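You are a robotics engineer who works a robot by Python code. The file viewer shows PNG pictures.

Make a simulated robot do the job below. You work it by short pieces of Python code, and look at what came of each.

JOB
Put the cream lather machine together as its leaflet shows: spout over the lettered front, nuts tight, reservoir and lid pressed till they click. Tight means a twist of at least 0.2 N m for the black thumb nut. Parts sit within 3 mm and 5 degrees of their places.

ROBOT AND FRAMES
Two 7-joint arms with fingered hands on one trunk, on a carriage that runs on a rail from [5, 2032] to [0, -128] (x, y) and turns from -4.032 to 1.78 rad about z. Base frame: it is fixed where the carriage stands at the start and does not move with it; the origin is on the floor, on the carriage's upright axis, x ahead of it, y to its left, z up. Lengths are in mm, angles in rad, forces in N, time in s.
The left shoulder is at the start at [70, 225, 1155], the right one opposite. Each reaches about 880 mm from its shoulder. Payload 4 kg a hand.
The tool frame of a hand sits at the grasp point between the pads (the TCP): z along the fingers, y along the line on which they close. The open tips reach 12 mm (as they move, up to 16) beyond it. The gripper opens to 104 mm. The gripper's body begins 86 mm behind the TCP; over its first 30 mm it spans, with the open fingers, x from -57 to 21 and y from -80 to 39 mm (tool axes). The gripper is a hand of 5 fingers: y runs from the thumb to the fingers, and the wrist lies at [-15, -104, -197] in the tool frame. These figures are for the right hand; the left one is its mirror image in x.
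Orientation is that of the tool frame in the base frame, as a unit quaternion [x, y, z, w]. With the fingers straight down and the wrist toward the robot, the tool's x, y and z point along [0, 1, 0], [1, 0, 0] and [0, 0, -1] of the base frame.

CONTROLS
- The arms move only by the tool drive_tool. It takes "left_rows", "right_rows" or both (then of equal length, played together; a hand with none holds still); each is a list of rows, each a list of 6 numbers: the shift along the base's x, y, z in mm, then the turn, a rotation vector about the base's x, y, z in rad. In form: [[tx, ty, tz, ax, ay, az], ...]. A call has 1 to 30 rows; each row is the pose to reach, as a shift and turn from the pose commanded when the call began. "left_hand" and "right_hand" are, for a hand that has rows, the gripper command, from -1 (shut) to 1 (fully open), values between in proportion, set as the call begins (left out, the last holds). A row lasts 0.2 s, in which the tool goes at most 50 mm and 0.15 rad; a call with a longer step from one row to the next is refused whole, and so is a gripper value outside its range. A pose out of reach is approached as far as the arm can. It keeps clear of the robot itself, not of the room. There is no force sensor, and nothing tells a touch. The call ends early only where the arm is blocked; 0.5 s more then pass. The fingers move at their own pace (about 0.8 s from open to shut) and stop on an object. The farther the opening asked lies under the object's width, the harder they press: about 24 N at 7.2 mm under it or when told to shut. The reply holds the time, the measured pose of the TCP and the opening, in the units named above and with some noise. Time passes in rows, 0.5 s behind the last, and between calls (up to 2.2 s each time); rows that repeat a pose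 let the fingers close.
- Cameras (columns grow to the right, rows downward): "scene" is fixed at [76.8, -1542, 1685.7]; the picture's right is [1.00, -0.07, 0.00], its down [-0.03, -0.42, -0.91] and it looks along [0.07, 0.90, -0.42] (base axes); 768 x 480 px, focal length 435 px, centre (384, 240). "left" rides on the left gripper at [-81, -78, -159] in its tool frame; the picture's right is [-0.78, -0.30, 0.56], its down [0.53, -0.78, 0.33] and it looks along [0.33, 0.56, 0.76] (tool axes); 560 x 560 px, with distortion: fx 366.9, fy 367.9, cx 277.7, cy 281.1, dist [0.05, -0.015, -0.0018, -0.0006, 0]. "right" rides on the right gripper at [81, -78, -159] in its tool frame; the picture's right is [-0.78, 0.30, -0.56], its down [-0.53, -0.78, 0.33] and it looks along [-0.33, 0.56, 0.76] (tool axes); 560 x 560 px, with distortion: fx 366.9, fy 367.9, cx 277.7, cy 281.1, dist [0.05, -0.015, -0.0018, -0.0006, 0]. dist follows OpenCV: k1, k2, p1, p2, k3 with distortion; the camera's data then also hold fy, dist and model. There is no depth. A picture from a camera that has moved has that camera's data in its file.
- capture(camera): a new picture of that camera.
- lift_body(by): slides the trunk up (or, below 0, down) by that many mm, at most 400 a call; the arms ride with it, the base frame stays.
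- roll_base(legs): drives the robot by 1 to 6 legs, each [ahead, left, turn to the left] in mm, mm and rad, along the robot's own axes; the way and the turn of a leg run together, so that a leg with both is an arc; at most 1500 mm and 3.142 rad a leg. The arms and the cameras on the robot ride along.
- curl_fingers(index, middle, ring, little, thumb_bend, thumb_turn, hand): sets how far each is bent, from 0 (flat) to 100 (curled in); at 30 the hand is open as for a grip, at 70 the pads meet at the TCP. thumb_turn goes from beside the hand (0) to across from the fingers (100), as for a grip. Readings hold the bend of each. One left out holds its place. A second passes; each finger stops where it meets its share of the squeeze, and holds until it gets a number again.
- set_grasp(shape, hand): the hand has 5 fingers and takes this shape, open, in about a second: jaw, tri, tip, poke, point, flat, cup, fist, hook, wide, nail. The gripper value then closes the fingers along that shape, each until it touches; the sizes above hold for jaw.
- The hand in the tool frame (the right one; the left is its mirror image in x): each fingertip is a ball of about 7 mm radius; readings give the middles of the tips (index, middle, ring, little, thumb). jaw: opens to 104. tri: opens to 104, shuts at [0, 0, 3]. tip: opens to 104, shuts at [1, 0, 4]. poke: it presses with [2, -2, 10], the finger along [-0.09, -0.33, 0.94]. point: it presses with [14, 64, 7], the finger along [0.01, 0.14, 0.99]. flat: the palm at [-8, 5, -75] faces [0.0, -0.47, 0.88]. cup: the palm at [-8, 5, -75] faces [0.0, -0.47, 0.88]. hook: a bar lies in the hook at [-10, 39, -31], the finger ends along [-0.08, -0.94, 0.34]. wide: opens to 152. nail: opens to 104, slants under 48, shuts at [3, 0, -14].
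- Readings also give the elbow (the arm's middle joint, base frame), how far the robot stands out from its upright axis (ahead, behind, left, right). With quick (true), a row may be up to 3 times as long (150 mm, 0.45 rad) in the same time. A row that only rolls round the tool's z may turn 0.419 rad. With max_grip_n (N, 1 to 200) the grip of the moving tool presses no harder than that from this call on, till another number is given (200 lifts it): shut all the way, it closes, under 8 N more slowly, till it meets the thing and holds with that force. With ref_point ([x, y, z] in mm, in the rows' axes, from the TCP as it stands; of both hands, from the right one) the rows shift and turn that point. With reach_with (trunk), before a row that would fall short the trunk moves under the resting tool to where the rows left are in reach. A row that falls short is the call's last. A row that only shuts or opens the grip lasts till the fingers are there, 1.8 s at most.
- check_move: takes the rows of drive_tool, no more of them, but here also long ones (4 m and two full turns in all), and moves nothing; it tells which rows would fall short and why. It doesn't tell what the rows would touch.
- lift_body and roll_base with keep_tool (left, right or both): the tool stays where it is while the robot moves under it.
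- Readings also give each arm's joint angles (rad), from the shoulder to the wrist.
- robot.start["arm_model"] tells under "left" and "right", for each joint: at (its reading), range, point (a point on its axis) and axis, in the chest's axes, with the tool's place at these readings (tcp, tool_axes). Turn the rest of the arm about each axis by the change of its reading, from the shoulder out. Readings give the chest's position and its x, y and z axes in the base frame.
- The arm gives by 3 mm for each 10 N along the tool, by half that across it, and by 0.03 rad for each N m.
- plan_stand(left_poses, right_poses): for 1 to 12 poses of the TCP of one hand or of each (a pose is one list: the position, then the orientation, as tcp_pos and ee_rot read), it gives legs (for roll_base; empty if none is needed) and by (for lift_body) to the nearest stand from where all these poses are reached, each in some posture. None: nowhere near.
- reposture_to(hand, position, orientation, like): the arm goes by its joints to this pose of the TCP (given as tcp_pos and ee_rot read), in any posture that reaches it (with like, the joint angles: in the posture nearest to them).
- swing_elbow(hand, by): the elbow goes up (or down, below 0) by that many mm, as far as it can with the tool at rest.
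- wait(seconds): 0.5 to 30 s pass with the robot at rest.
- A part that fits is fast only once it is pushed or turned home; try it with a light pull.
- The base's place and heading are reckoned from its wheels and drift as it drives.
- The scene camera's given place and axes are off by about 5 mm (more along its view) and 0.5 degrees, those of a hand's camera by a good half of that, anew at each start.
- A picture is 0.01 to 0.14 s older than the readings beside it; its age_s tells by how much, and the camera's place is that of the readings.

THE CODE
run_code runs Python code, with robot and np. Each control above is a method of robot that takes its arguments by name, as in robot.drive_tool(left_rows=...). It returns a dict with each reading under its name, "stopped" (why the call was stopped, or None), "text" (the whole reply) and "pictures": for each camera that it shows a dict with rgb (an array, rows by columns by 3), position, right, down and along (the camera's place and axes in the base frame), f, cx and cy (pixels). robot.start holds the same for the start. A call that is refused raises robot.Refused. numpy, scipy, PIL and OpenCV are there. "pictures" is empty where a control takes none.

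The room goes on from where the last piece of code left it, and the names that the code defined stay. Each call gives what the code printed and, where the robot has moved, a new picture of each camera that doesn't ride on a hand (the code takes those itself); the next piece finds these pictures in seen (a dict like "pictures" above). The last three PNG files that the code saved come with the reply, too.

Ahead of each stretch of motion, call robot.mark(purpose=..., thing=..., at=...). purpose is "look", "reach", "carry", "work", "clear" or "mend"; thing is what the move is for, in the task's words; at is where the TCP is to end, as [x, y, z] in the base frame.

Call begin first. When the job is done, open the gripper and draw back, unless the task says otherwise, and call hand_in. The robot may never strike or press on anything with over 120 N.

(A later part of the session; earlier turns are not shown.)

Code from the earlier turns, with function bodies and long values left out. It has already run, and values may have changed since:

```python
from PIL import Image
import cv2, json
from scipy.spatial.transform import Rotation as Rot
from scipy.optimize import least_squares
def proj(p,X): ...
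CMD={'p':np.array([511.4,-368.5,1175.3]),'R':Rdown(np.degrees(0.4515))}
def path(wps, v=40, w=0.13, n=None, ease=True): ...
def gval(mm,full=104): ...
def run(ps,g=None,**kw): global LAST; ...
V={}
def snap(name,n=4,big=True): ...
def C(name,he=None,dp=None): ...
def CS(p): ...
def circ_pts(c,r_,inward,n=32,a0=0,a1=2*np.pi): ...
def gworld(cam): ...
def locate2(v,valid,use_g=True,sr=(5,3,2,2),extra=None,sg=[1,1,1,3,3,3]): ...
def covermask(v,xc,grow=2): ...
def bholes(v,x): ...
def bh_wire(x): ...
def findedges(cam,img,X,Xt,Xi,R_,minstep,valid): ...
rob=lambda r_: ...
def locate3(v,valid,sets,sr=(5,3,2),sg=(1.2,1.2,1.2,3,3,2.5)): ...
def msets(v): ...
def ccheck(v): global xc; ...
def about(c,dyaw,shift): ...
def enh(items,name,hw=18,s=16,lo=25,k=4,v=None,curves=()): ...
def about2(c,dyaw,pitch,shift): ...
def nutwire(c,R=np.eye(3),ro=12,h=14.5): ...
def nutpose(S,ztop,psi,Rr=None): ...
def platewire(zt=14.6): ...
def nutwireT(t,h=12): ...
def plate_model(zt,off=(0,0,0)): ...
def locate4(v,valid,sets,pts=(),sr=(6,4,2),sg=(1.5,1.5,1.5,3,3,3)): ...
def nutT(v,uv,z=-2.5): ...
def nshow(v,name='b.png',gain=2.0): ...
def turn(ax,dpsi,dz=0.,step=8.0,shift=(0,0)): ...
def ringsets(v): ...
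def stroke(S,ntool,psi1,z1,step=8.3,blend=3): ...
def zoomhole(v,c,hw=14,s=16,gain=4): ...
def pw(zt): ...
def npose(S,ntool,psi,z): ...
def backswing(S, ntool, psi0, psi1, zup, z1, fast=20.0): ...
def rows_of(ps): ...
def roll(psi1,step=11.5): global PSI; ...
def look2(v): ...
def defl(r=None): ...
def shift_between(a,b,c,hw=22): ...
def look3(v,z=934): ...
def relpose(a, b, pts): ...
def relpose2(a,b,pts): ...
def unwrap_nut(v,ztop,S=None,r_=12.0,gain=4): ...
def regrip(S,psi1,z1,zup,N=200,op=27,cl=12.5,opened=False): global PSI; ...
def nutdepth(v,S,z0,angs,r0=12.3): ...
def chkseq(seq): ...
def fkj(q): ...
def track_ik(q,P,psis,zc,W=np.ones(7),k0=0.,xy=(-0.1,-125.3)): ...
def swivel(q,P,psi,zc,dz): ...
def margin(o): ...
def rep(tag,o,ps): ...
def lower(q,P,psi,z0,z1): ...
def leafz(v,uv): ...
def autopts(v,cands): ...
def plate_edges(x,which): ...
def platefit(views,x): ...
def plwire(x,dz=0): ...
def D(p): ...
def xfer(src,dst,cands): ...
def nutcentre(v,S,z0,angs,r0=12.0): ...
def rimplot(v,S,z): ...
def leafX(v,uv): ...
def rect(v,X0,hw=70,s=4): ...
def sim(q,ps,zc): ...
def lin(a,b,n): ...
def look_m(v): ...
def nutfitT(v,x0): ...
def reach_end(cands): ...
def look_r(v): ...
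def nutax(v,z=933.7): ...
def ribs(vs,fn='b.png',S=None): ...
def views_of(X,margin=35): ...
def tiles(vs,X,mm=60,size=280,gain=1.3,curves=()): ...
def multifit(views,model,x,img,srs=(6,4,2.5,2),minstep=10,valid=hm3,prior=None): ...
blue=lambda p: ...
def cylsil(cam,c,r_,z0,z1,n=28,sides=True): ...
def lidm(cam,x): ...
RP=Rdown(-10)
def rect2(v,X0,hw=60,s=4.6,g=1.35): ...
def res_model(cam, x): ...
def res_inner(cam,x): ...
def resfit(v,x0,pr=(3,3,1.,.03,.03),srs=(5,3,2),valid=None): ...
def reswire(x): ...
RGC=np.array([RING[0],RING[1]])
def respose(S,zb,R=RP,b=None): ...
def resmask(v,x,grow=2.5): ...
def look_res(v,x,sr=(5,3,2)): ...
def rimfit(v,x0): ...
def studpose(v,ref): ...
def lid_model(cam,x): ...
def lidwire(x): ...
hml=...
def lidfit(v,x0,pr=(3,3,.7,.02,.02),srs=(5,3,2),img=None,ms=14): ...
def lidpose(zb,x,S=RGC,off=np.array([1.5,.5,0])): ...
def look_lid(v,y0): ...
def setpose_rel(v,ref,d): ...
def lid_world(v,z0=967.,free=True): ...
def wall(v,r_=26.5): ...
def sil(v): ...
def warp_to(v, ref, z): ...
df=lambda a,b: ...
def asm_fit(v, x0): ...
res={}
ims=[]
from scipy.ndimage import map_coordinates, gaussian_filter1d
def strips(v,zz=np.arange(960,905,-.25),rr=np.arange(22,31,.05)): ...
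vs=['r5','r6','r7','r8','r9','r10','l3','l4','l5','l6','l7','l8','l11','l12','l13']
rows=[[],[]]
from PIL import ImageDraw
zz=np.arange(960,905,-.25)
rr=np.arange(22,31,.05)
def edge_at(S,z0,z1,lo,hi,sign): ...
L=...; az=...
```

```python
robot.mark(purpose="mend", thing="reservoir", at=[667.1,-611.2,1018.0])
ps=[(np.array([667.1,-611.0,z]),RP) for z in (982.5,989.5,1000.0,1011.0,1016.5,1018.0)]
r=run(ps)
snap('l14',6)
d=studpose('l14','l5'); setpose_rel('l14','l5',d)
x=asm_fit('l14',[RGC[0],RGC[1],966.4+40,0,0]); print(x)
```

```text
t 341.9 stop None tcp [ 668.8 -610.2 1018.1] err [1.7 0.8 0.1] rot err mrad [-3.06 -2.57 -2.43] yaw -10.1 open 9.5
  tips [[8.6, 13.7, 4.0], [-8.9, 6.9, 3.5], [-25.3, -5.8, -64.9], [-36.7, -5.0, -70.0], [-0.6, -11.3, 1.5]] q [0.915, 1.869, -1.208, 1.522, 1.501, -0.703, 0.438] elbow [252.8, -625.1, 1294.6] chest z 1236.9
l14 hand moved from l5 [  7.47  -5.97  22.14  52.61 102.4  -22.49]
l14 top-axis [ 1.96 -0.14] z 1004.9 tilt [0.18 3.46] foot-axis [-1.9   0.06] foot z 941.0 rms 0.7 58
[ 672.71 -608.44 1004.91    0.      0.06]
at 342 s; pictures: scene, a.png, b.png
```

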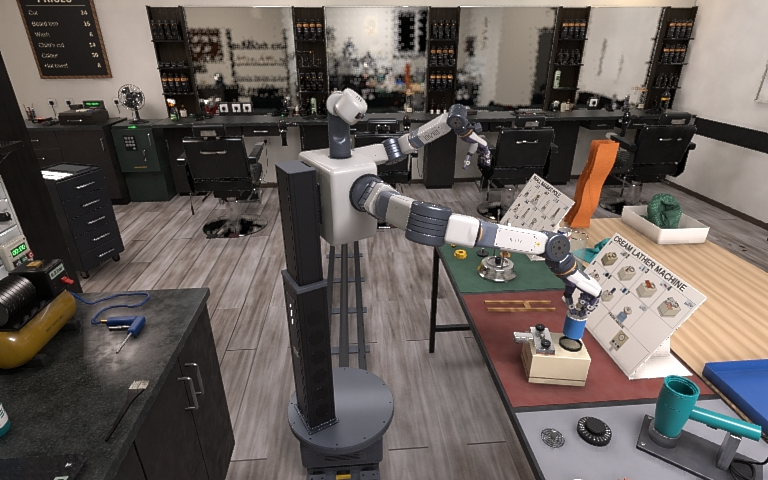

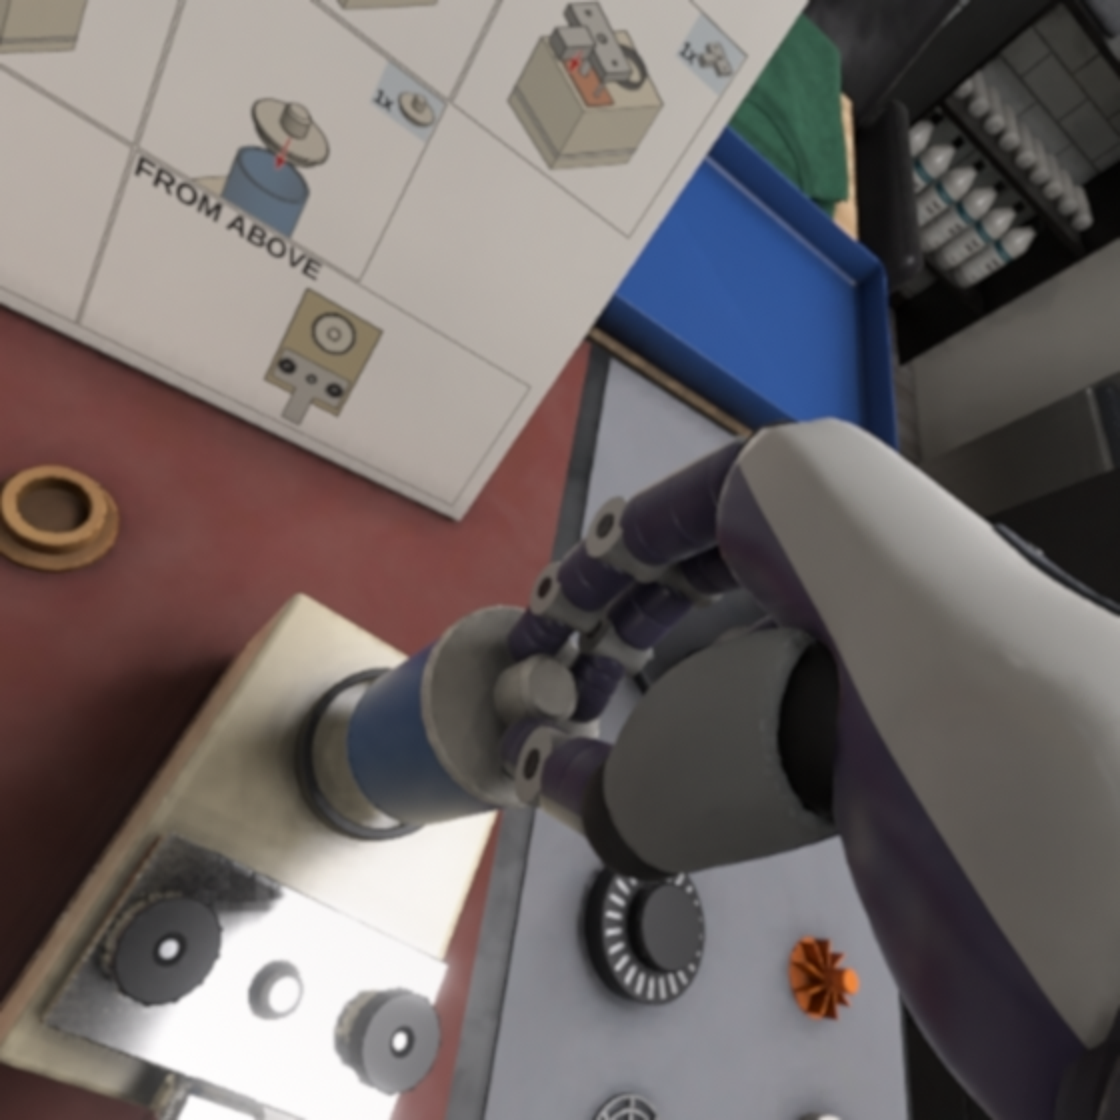

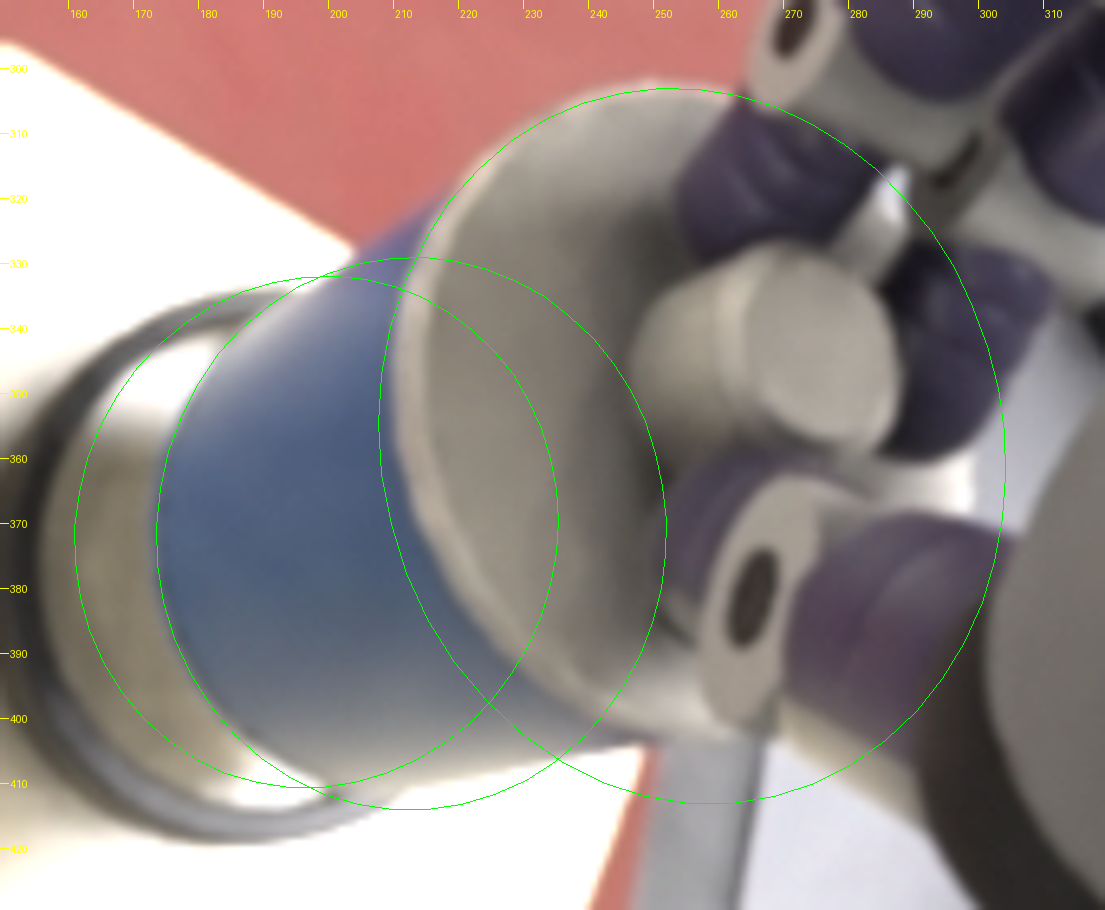

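```python
d=res['l13'].copy(); d[:3]+=np.array([0,-0.1,38.5]); setpose_rel('l14','l5',d)
x10=asm_fit('l10',[RGC[0],RGC[1],966.4+12,0,0])
x=asm_fit('l14',[RGC[0],RGC[1],966.4+40.0,0,0])
a=V['l10']['rgb'][290:430,150:320].astype(float); b=V['l14']['rgb'][290:430,150:320].astype(float)
im=np.dstack([a[...,2],b[...,2],b[...,2]])
Image.fromarray(np.clip(im*1.7,0,255).astype(np.uint8)).resize((1105,910),Image.BICUBIC).save('a.png')
```

```text
l10 top-axis [0.23 0.53] z 978.8 tilt [-0.76  0.4 ] foot-axis [-0.22 -0.32] foot z 914.8 rms 0.39 84
l14 top-axis [0.05 1.09] z 1006.0 tilt [-1.26  1.3 ] foot-axis [-1.4  -0.32] foot z 942.0 rms 0.28 84
at 342 s; pictures: b.png, a.png
```

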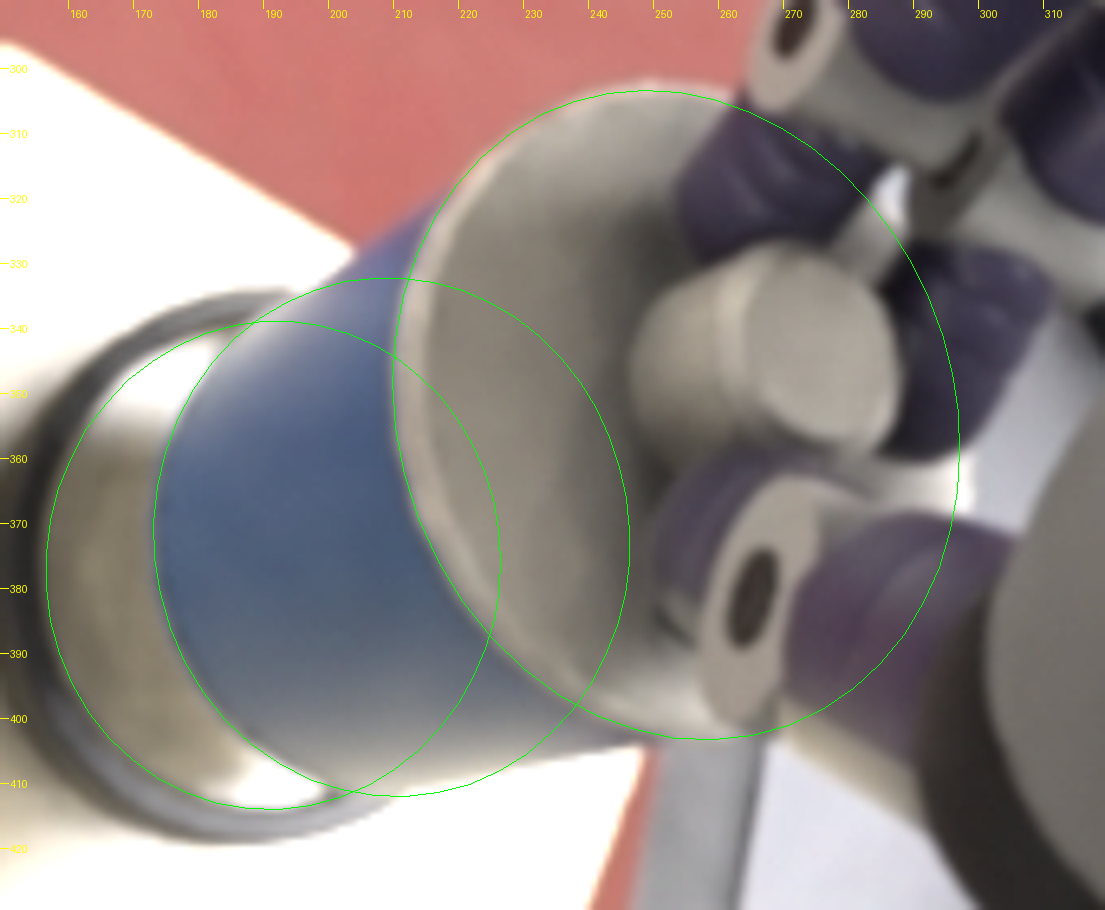

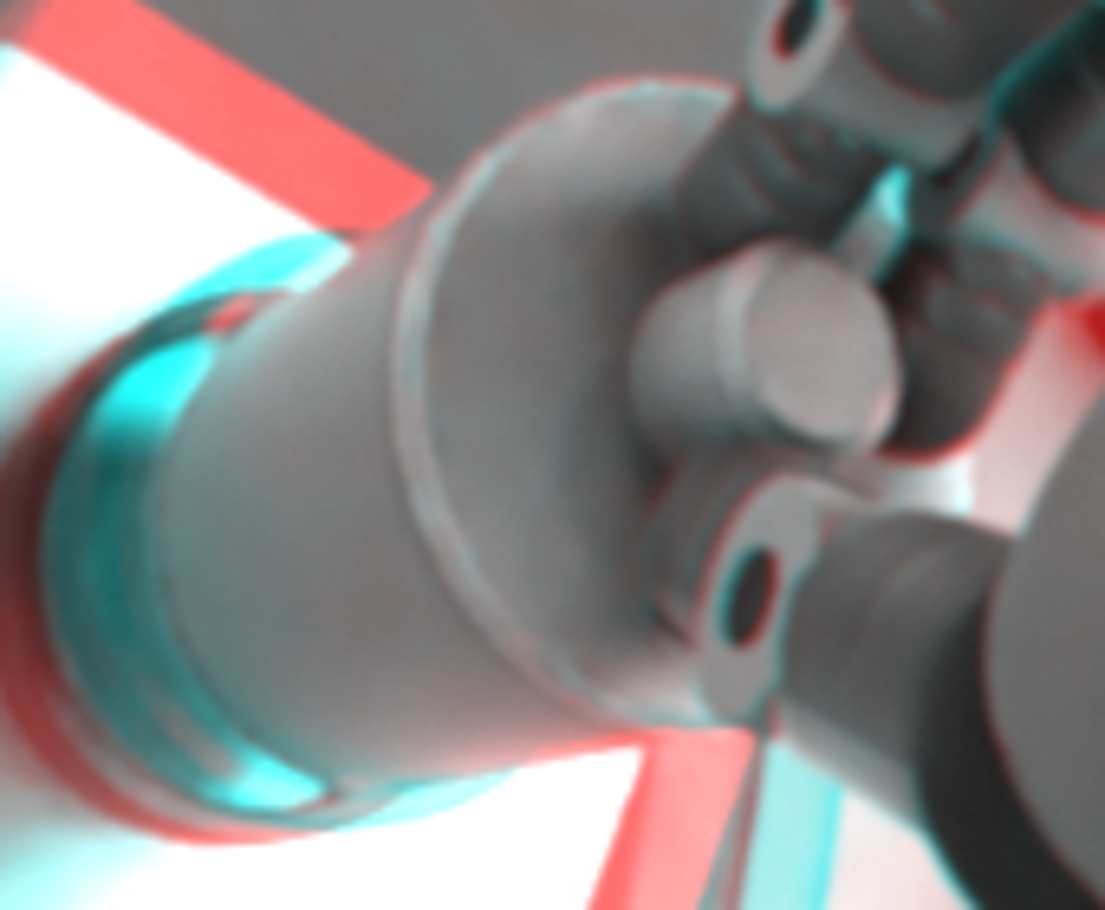

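```python
robot.mark(purpose="mend", thing="reservoir", at=[667.6,-611.3,978.0])
ps=[(np.array([667.6,-611.3,z]),RP) for z in (1013.0,1003.0,994.0,988.0,984.0,980.5,979.3)]
r=run(ps)
snap('l15',6)
d=studpose('l15','l5'); setpose_rel('l15','l5',d); res['l15']=d
print('give',(d[:3]-(V['l15']['cmd'][0]-V['l5']['cmd'][0])).round(2))
def edges(v):
    o,az,L=strips(v)
    print(v.ljust(4),'side0 top %.2f  foot %.2f ring %.2f | side1 top %.2f foot %.2f ring %.2f'%(edge_at(o[0],942,948,24.5,28,1),edge_at(o[0],910,918,25,28,-1),edge_at(o[0],912,916,28.5,30.9,1),edge_at(o[1],943,950,24,28,1),edge_at(o[1],910,920,24.5,27,-1),edge_at(o[1],912,916,28.5,30.9,1)))
edges('l7'); edges('l15'); lid_world('l15'); asm_fit('l15',[RGC[0],RGC[1],967.8,0,0])
```

```text
t 344.0 stop None tcp [ 668.7 -609.9  979.7] err [1.1 1.4 0.4] rot err mrad [-3.06 -2.57 -2.43] yaw -10.1 open 9.5
  tips [[8.6, 13.7, 4.0], [-9.7, 7.4, 2.2], [-25.3, -5.8, -64.9], [-36.7, -5.0, -70.0], [-0.1, -13.0, 3.5]] q [0.881, 1.834, -1.278, 1.501, 1.471, -0.604, 0.48] elbow [262.4, -620.3, 1288.8] chest z 1237.0
l15 hand moved from l5 [-0.02 -0.18  0.15 -0.35 -0.49 -0.18]
give [ 0.71 -0.01 -0.49]
l7   side0 top 25.99  foot 26.30 ring 30.27 | side1 top 25.94 foot 26.15 ring 30.37
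l15  side0 top 26.24  foot 26.34 ring 30.28 | side1 top 25.41 foot 25.94 ring 30.38
l15 disc top z 968.64 rms 1.11 51
l15 top-axis [0.7  0.26] z 968.2 tilt [-1.1   0.29] foot-axis [ 0.38 -0.97] foot z 904.3 rms 0.54 84
at 344 s; pictures: scene, a.png, b.png
```

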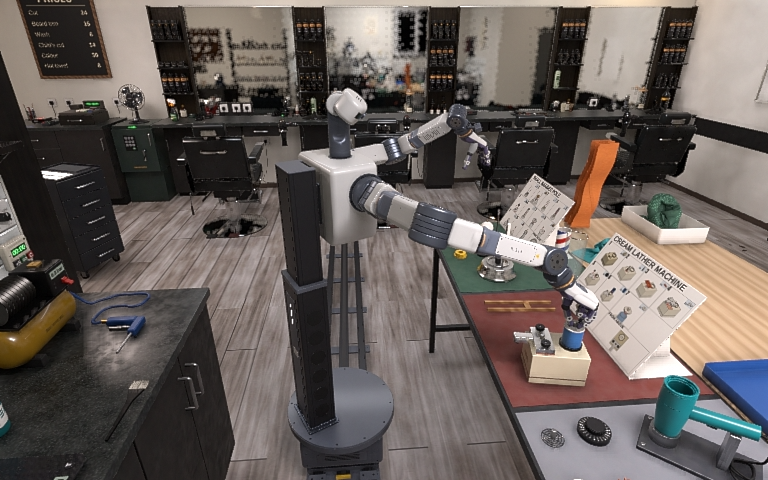

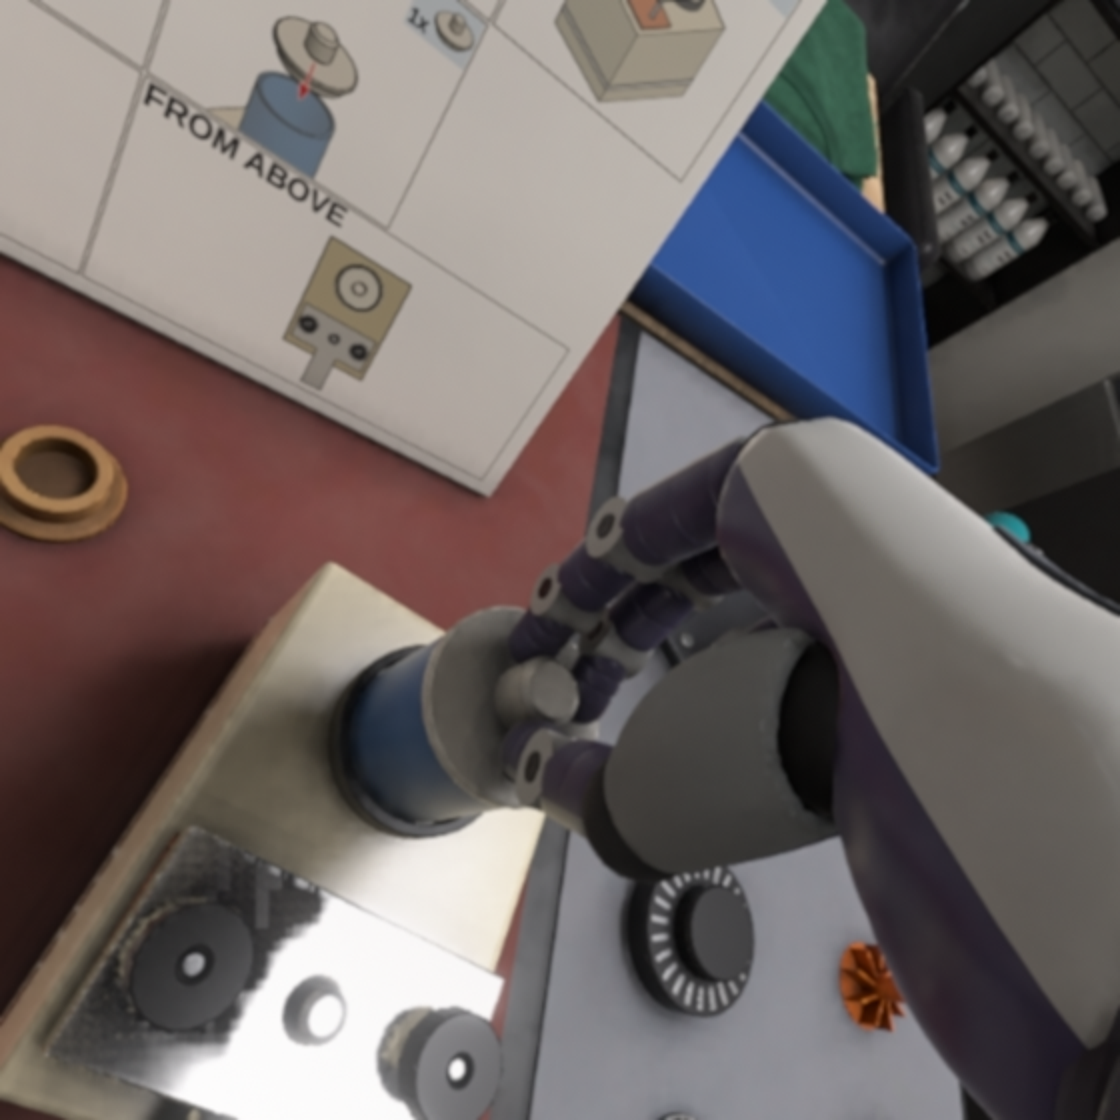

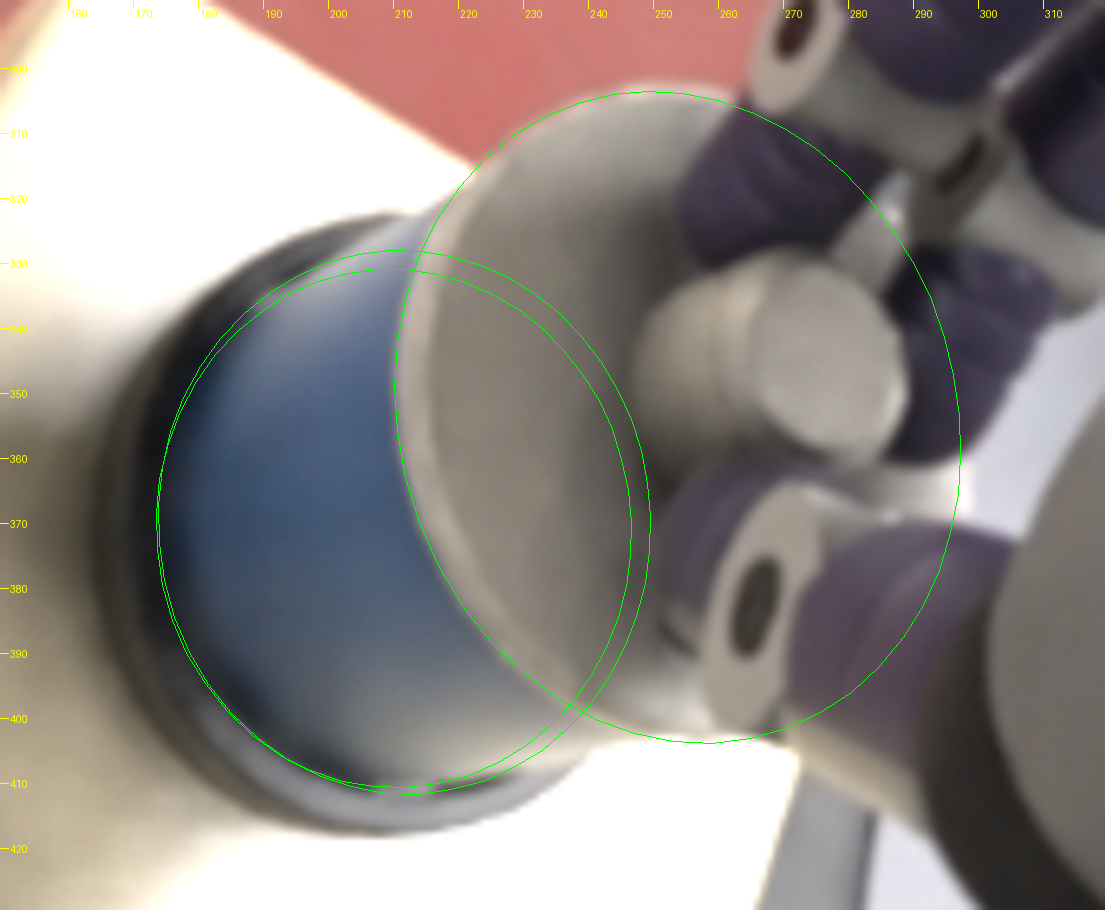

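```python
ps=[(np.array([667.6,-611.3,z]),RP) for z in (976.5,973.5,970.5,968.0,967.0,967.0)]
r=run(ps)
snap('l16',6)
d=studpose('l16','l5'); setpose_rel('l16','l5',d); res['l16']=d
print('give',(d[:3]-(V['l16']['cmd'][0]-V['l5']['cmd'][0])).round(2))
for v in ('l6','l7','l12','l15','l16'): edges(v)
lid_world('l16')
```

```text
t 345.3 stop None tcp [ 667.9 -610.4  979.8] err [ 0.3  0.9 12.8] rot err mrad [ -1.23 -14.08  -2.43] yaw -10.1 open 9.6
  tips [[10.8, 12.4, 4.7], [-8.4, 7.1, 3.1], [-25.3, -5.8, -64.9], [-36.7, -5.0, -70.0], [-1.0, -12.5, 1.7]] q [0.876, 1.829, -1.288, 1.494, 1.47, -0.579, 0.485] elbow [265.3, -620.6, 1284.7] chest z 1236.9
l16 hand moved from l5 [ -0.62  -0.43  -1.38   0.21 -11.51  -1.85]
give [ 0.11 -0.25 10.28]
l6   side0 top 25.98  foot 26.28 ring 30.29 | side1 top 25.98 foot 26.17 ring 30.39
l7   side0 top 25.99  foot 26.30 ring 30.27 | side1 top 25.94 foot 26.15 ring 30.37
l12  side0 top 26.23  foot 26.45 ring 30.27 | side1 top 25.86 foot 26.16 ring 30.38
l15  side0 top 26.24  foot 26.34 ring 30.28 | side1 top 25.41 foot 25.94 ring 30.38
l16  side0 top 25.89  foot 26.21 ring 30.29 | side1 top 25.62 foot 25.94 ring 30.37
l16 disc top z 967.44 rms 0.49 54
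at 345 s; pictures: scene, a.png
```

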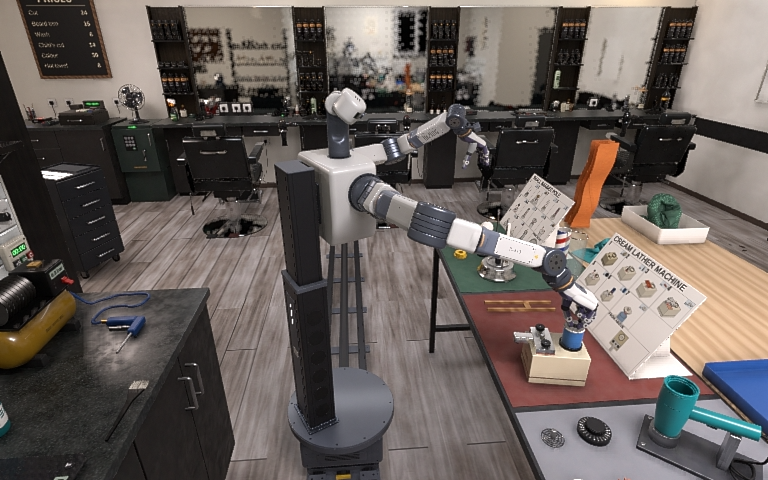

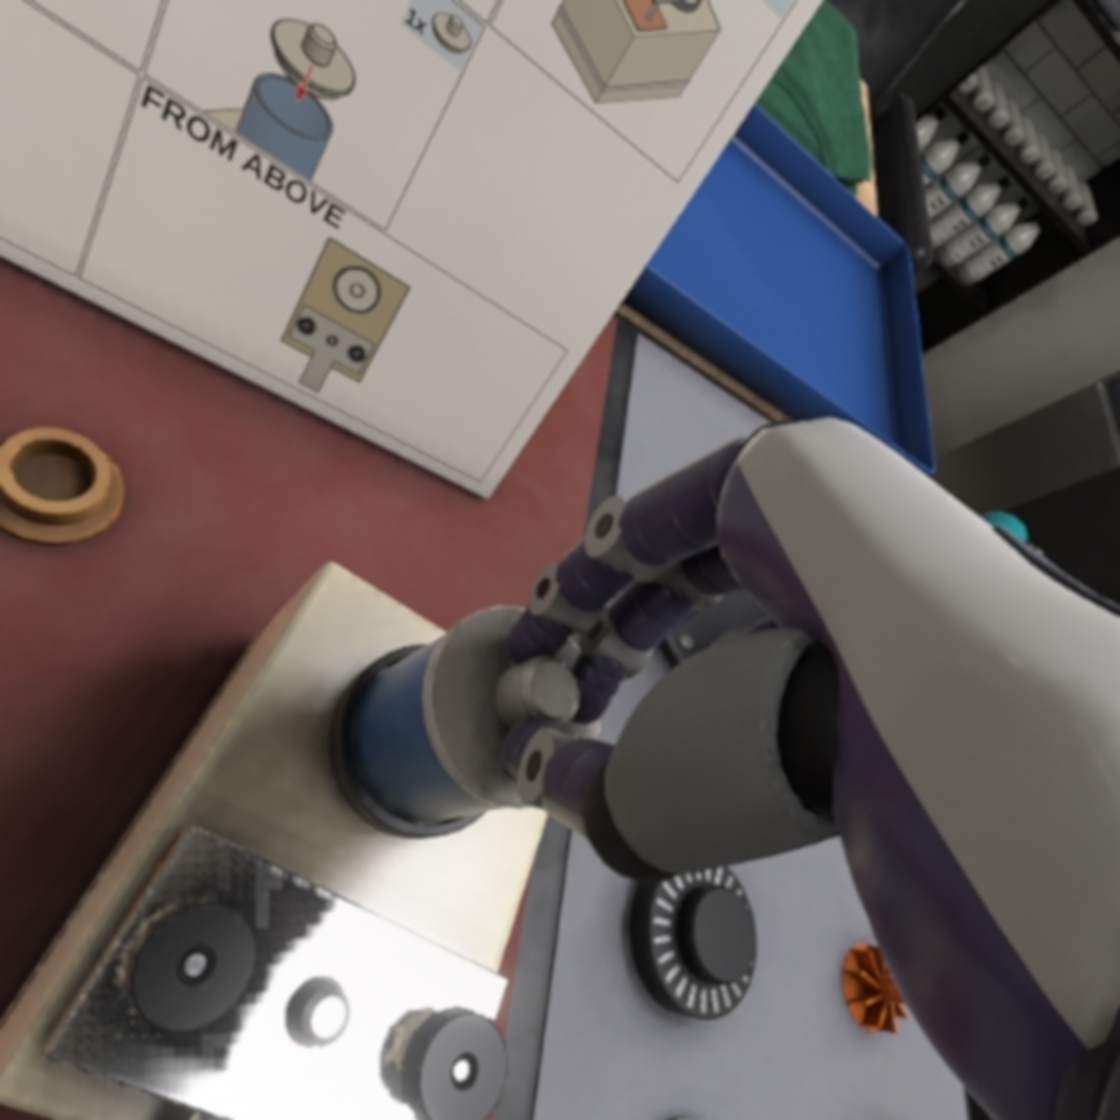

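```python
RW=V['r5']['cmd'][1]; print(np.round(RW,3), np.round(Rot.from_matrix(RW@RP.T).as_rotvec(),4))
robot.mark(purpose="mend", thing="reservoir", at=[667.7,-608.9,952.5])
ps=[(np.array([667.4,-611.3,z]),RP) for z in (970.5,974.0,976.8,978.2)]
r=run(ps)
P0=CMD['p'].copy()
ps=[(P0,RP),(P0+[0,0,1.0],RP),(P0+[0.1,0.6,3.0],RP)]
CMDs=(CMD['p'].copy(),CMD['R'].copy())
CMD['p']=ps[-1][0].copy()
ps+=path([(np.array([667.7,-609.0,978.0]),RW),(np.array([667.7,-608.9,953.0]),RW)],v=7)
CMD['p'],CMD['R']=CMDs
for p,_ in ps: print(p.round(1))
```

```text
[[ 0.17  0.98  0.  ]
 [ 0.98 -0.17  0.  ]
 [ 0.    0.   -1.  ]] [0. 0. 0.]
t 346.3 stop None tcp [ 667.9 -610.5  980.1] err [0.5 0.8 1.9] rot err mrad [-1.53 -1.29 -1.15] yaw -10.1 open 9.5
  tips [[9.8, 13.8, 4.1], [-8.4, 7.1, 3.1], [-25.3, -5.8, -64.9], [-36.7, -5.0, -70.0], [-1.0, -12.5, 1.7]] q [0.876, 1.836, -1.279, 1.503, 1.471, -0.595, 0.482] elbow [259.6, -619.3, 1286.7] chest z 1237.4
[ 667.4 -611.3  978.2]
[ 667.4 -611.3  979.2]
[ 667.5 -610.7  981.2]
[ 667.7 -609.   978.3]
[ 667.7 -608.9  972.1]
[ 667.7 -608.9  966. ]
[ 667.7 -608.9  959.8]
[ 667.7 -608.9  955.2]
[ 667.7 -608.9  953. ]
at 346 s; pictures: scene
```

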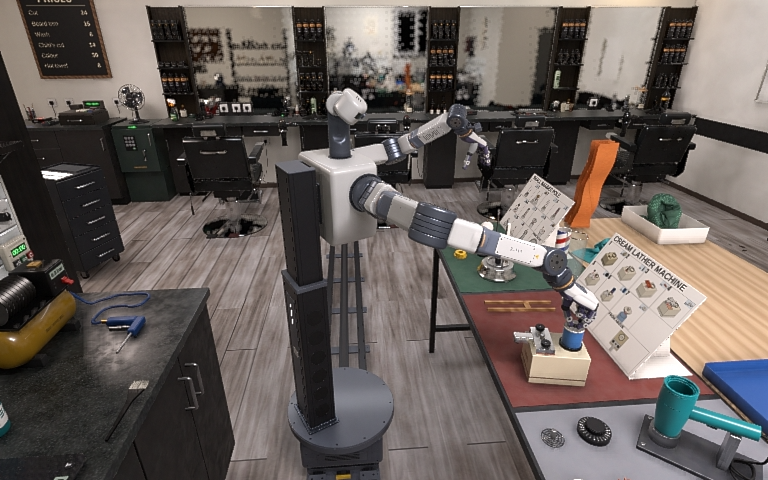

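```python
plan_ps=ps
snap('l17',8)
d=studpose('l17','l5'); setpose_rel('l17','l5',d); res['l17']=d
print('give',(d[:3]-(V['l17']['cmd'][0]-V['l5']['cmd'][0])).round(2))
for v in ('l6','l7','l12','l13','l15','l16','l17'): edges(v)
lid_world('l17')
def lid_xy(v,z=966.4):
    cam=C(v); x=np.array([RGC[0],RGC[1]])
    def m(y):
        az=np.arctan2(cam['position'][1]-y[1],cam['position'][0]-y[0])
        o=[circ_pts([y[0],y[1],z-3.3],27,True,50,az-np.radians(80),az+np.radians(75)),circ_pts([y[0],y[1],z-.6],27,True,16,az-np.radians(125),az-np.radians(92))]
        return [np.concatenate([a[i] for a in o]) for i in range(3)]
    for R_ in(3,2,1.5):
        X,Xt,Xi=m(x); ok,E,n=findedges(cam,V[v]['rgb'].astype(float),X,Xt,Xi,R_,14,hml)
        S=least_squares(lambda y:((proj(cam,m(y)[0])-E)*n).sum(1)[ok]/.3,x,loss='soft_l1'); x=S.x
    print(v,'lid offset if seated',(x-RGC).round(2),'rms',round(.3*np.sqrt(np.mean(S.fun**2)),2),ok.sum())
for v in ('l6','l7','l12','l13','l15','l16','l17'): lid_xy(v)
```

```text
l17 hand moved from l5 [-0.64 -0.47 -1.02 -0.12 -1.72  0.08]
give [ 0.29 -0.3  -0.56]
l6   side0 top 25.98  foot 26.28 ring 30.29 | side1 top 25.98 foot 26.17 ring 30.39
l7   side0 top 25.99  foot 26.30 ring 30.27 | side1 top 25.94 foot 26.15 ring 30.37
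l12  side0 top 26.23  foot 26.45 ring 30.27 | side1 top 25.86 foot 26.16 ring 30.38
l13  side0 top 26.69  foot 26.73 ring 30.31 | side1 top 25.48 foot 26.01 ring 30.38
l15  side0 top 26.24  foot 26.34 ring 30.28 | side1 top 25.41 foot 25.94 ring 30.38
l16  side0 top 25.89  foot 26.21 ring 30.29 | side1 top 25.62 foot 25.94 ring 30.37
l17  side0 top 26.02  foot 26.29 ring 30.31 | side1 top 25.56 foot 25.86 ring 30.37
l17 disc top z 967.61 rms 0.61 52
l6 lid offset if seated [0.09 0.2 ] rms 0.42 53
l7 lid offset if seated [0.15 0.22] rms 0.42 54
l12 lid offset if seated [-0.03  0.71] rms 0.41 55
l13 lid offset if seated [0.56 0.99] rms 0.38 53
l15 lid offset if seated [ 1.33 -0.28] rms 0.39 54
l16 lid offset if seated [ 0.52 -0.12] rms 0.38 55
l17 lid offset if seated [ 0.57 -0.07] rms 0.43 56
at 346 s; pictures: a.png
```

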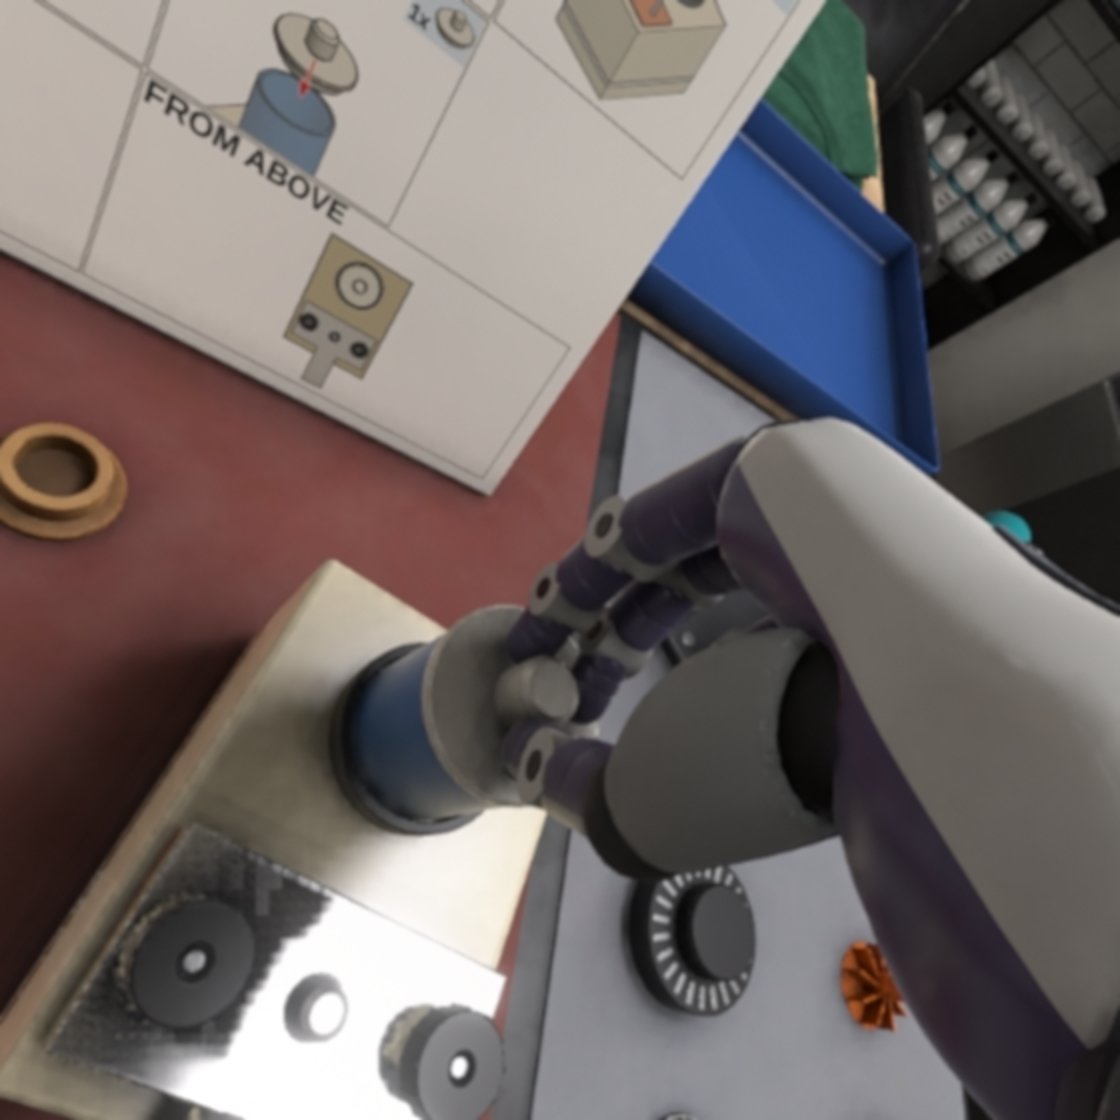

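```python
ps=[plan_ps[0],plan_ps[1],plan_ps[2],(np.array([667.6,-609.6,981.0]),RP)]+plan_ps[3:]
r=run(ps,g=gval(62))
snap('l18',6)
d=studpose('l18','r5'); setpose_rel('l18','r5',d); res['l18']=d
print('give',(d[:3]-(V['l18']['cmd'][0]-V['r5']['cmd'][0])).round(2))
for v in ('r7','r9','l18'): edges(v)
im=Image.fromarray(np.clip(V['l18']['rgb'][260:480,130:350].astype(float)*1.5,0,255).astype(np.uint8)).resize((1100,1100),Image.BICUBIC); im.save('b.png')
```

```text
t 349.7 stop None tcp [ 668.9 -607.7  955.2] err [1.2 1.2 2.2] rot err mrad [-1.53 -1.29 -1.15] yaw -10.1 open 61.7
  tips [[8.6, 38.5, 3.6], [-7.9, 38.3, 3.2], [-25.2, -7.0, -56.6], [-37.0, -7.6, -61.9], [1.0, -38.1, 2.5]] q [0.852, 1.806, -1.316, 1.492, 1.433, -0.539, 0.532] elbow [268.0, -620.9, 1280.0] chest z 1237.5
l18 hand moved from r5 [-0.31  0.63 -0.88  2.5   1.11  0.95]
give [-0.29  0.67  0.52]
r7   side0 top 25.82  foot 26.48 ring 30.15 | side1 top 24.00 foot nan ring 30.28
r9   side0 top 25.84  foot 26.46 ring 30.12 | side1 top 24.08 foot nan ring 30.49
l18  side0 top 25.82  foot 26.35 ring 30.20 | side1 top 25.81 foot 26.21 ring 30.42
at 350 s; pictures: scene, a.png, b.png
```

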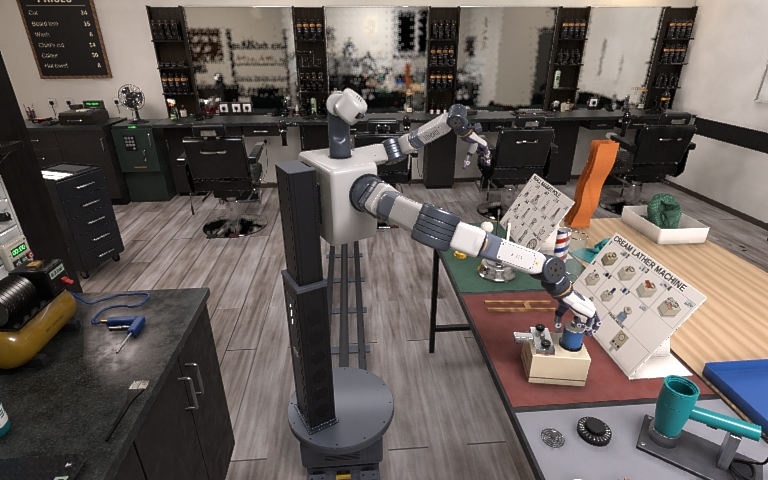

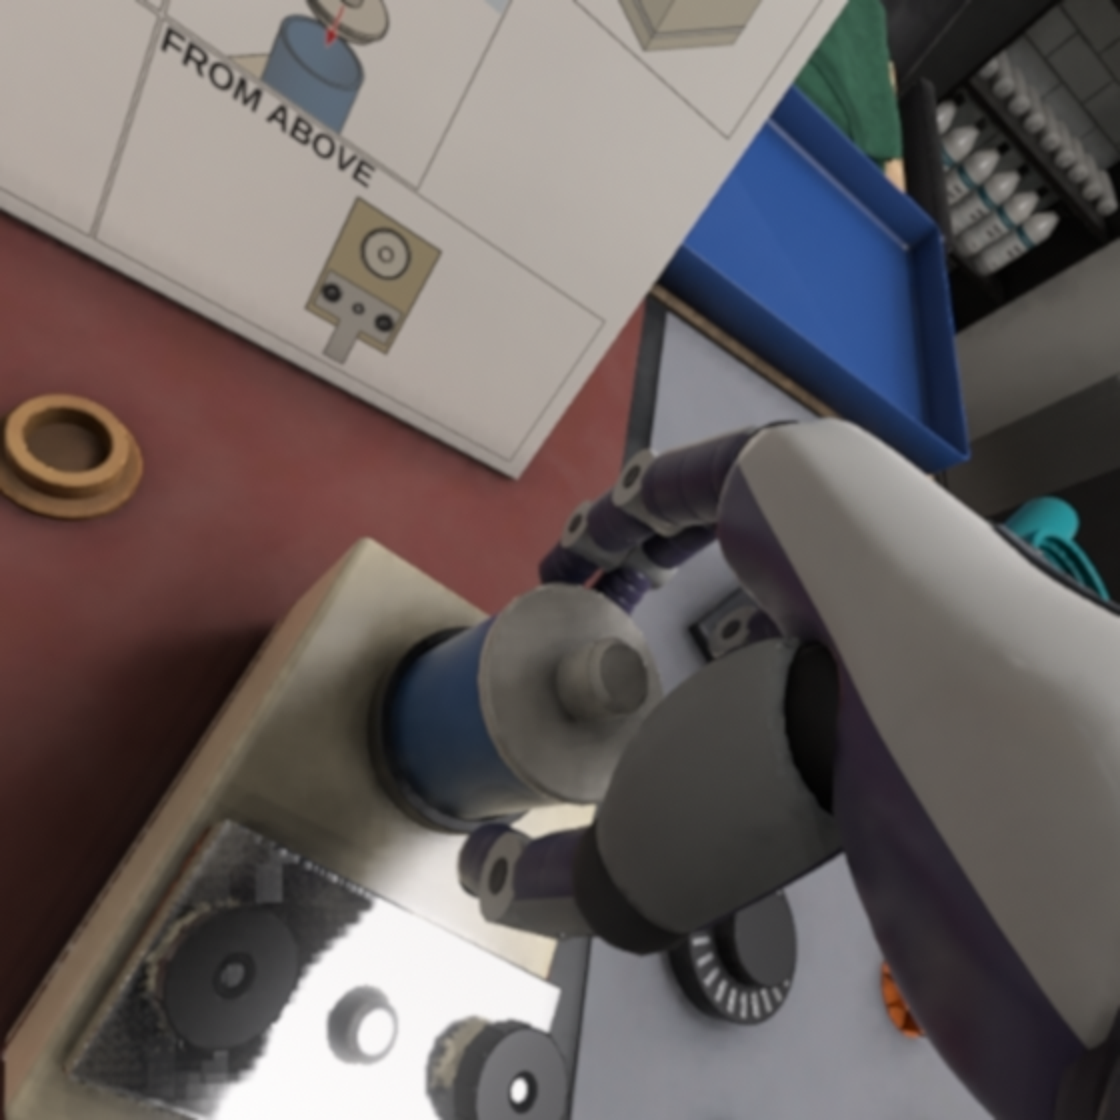

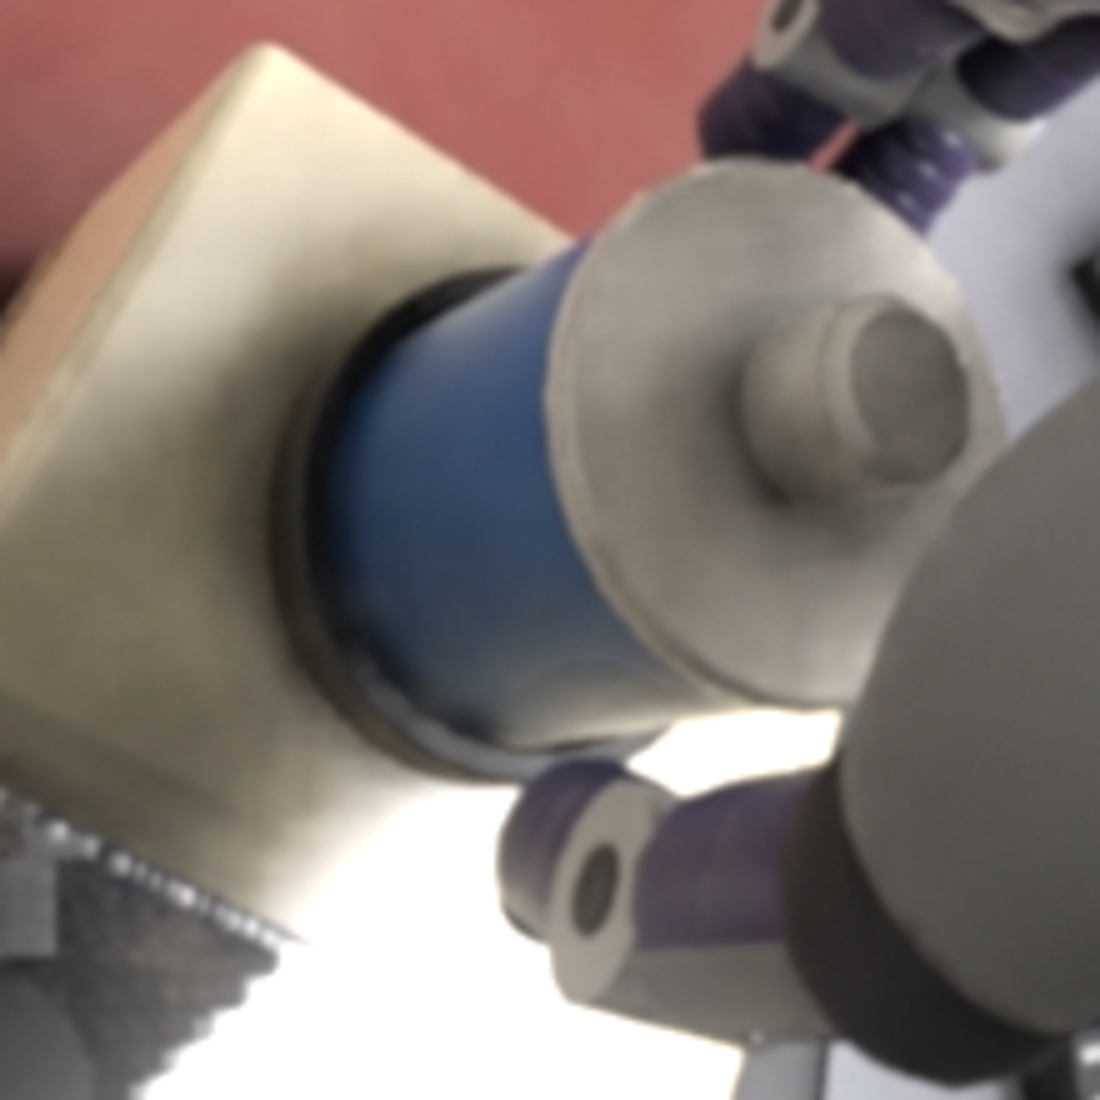

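```python
def lid_fit_full(v,z=966.4,freez=False):
    cam=C(v); x=np.array([RGC[0],RGC[1],z]); x0=x.copy()
    def m(y):
        az=np.arctan2(cam['position'][1]-y[1],cam['position'][0]-y[0])
        o=[circ_pts([y[0],y[1],y[2]-3.3],27,True,50,az-np.radians(70),az+np.radians(70)),circ_pts([y[0],y[1],y[2]-.6],27,True,30,az-np.radians(190),az-np.radians(92))]
        return [np.concatenate([a[i] for a in o]) for i in range(3)]
    for R_ in(3,2,1.5):
        X,Xt,Xi=m(x); ok,E,n=findedges(cam,V[v]['rgb'].astype(float),X,Xt,Xi,R_,10,None)
        S=least_squares(lambda y:np.r_[((proj(cam,m(y)[0])-E)*n).sum(1)[ok]/.3,(y-x0)/np.array([5,5,5 if freez else .01])],x,loss='soft_l1'); x=S.x
    print(v,'lid',(x-x0).round(2),'rms',round(.3*np.sqrt(np.mean(S.fun**2)),2),ok.sum()); return x
lid_fit_full('l18')
robot.mark(purpose="mend", thing="reservoir", at=[667.6,-609.2,952.5])
P0=np.array([667.6,-609.2,952.0])
r=run([(P0,RP)]*3,g=gval(30))
snap('l19',6)
d=studpose('l19','r5'); setpose_rel('l19','r5',d); res['l19']=d
print('give',(d[:3]-(V['l19']['cmd'][0]-V['r5']['cmd'][0])).round(2)); edges('l19'); lid_fit_full('l19')
r=run([(P0-[0,0,z],RP) for z in (2.5,5.5,8.0,9.5,9.5)])
snap('l20',6)
d=studpose('l20','r5'); setpose_rel('l20','r5',d); res['l20']=d
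print('give',(d[:3]-(V['l20']['cmd'][0]-V['r5']['cmd'][0])).round(2)); edges('l20'); lid_fit_full('l20')
```

```text
l18 lid [ 0.27 -0.2  -0.  ] rms 0.44 76
t 350.8 stop None tcp [ 668.5 -608.7  952.9] err [0.9 0.5 0.9] rot err mrad [-1.53 -1.29 -1.15] yaw -10.1 open 41.4
  tips [[7.4, 29.3, 4.2], [-8.9, 29.1, 3.7], [-25.2, -7.5, -59.7], [-35.9, -8.3, -65.9], [0.2, -30.1, 2.9]] q [0.85, 1.806, -1.319, 1.491, 1.436, -0.534, 0.529] elbow [268.0, -620.9, 1280.0] chest z 1237.5
l19 hand moved from r5 [-0.62 -0.2  -1.87  1.54  0.06  2.03]
give [-0.51  0.14  0.53]
l19  side0 top 24.83  foot 25.37 ring 30.07 | side1 top 25.27 foot nan ring 30.38
l19 lid [-0.83 -0.54 -0.  ] rms 0.37 72
t 352.0 stop None tcp [ 667.6 -607.9  952. ] err [0.  1.3 9.5] rot err mrad [ -2.52 -12.56  -3.97] yaw -10.2 open 40.6
  tips [[7.4, 29.3, 4.2], [-8.9, 29.1, 3.7], [-25.1, -5.0, -65.1], [-37.3, -5.1, -69.1], [0.2, -30.1, 2.9]] q [0.846, 1.801, -1.323, 1.485, 1.428, -0.52, 0.539] elbow [272.5, -619.2, 1282.8] chest z 1237.4
l20 hand moved from r5 [ 0.06  0.34 -2.73  2.47 -9.09 -0.64]
give [0.17 0.68 9.17]
l20  side0 top 25.70  foot 26.36 ring 30.05 | side1 top 24.19 foot nan ring 29.25
l20 lid [ 0.02 -0.11 -0.  ] rms 0.33 71
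at 352 s; pictures: scene, a.png
```

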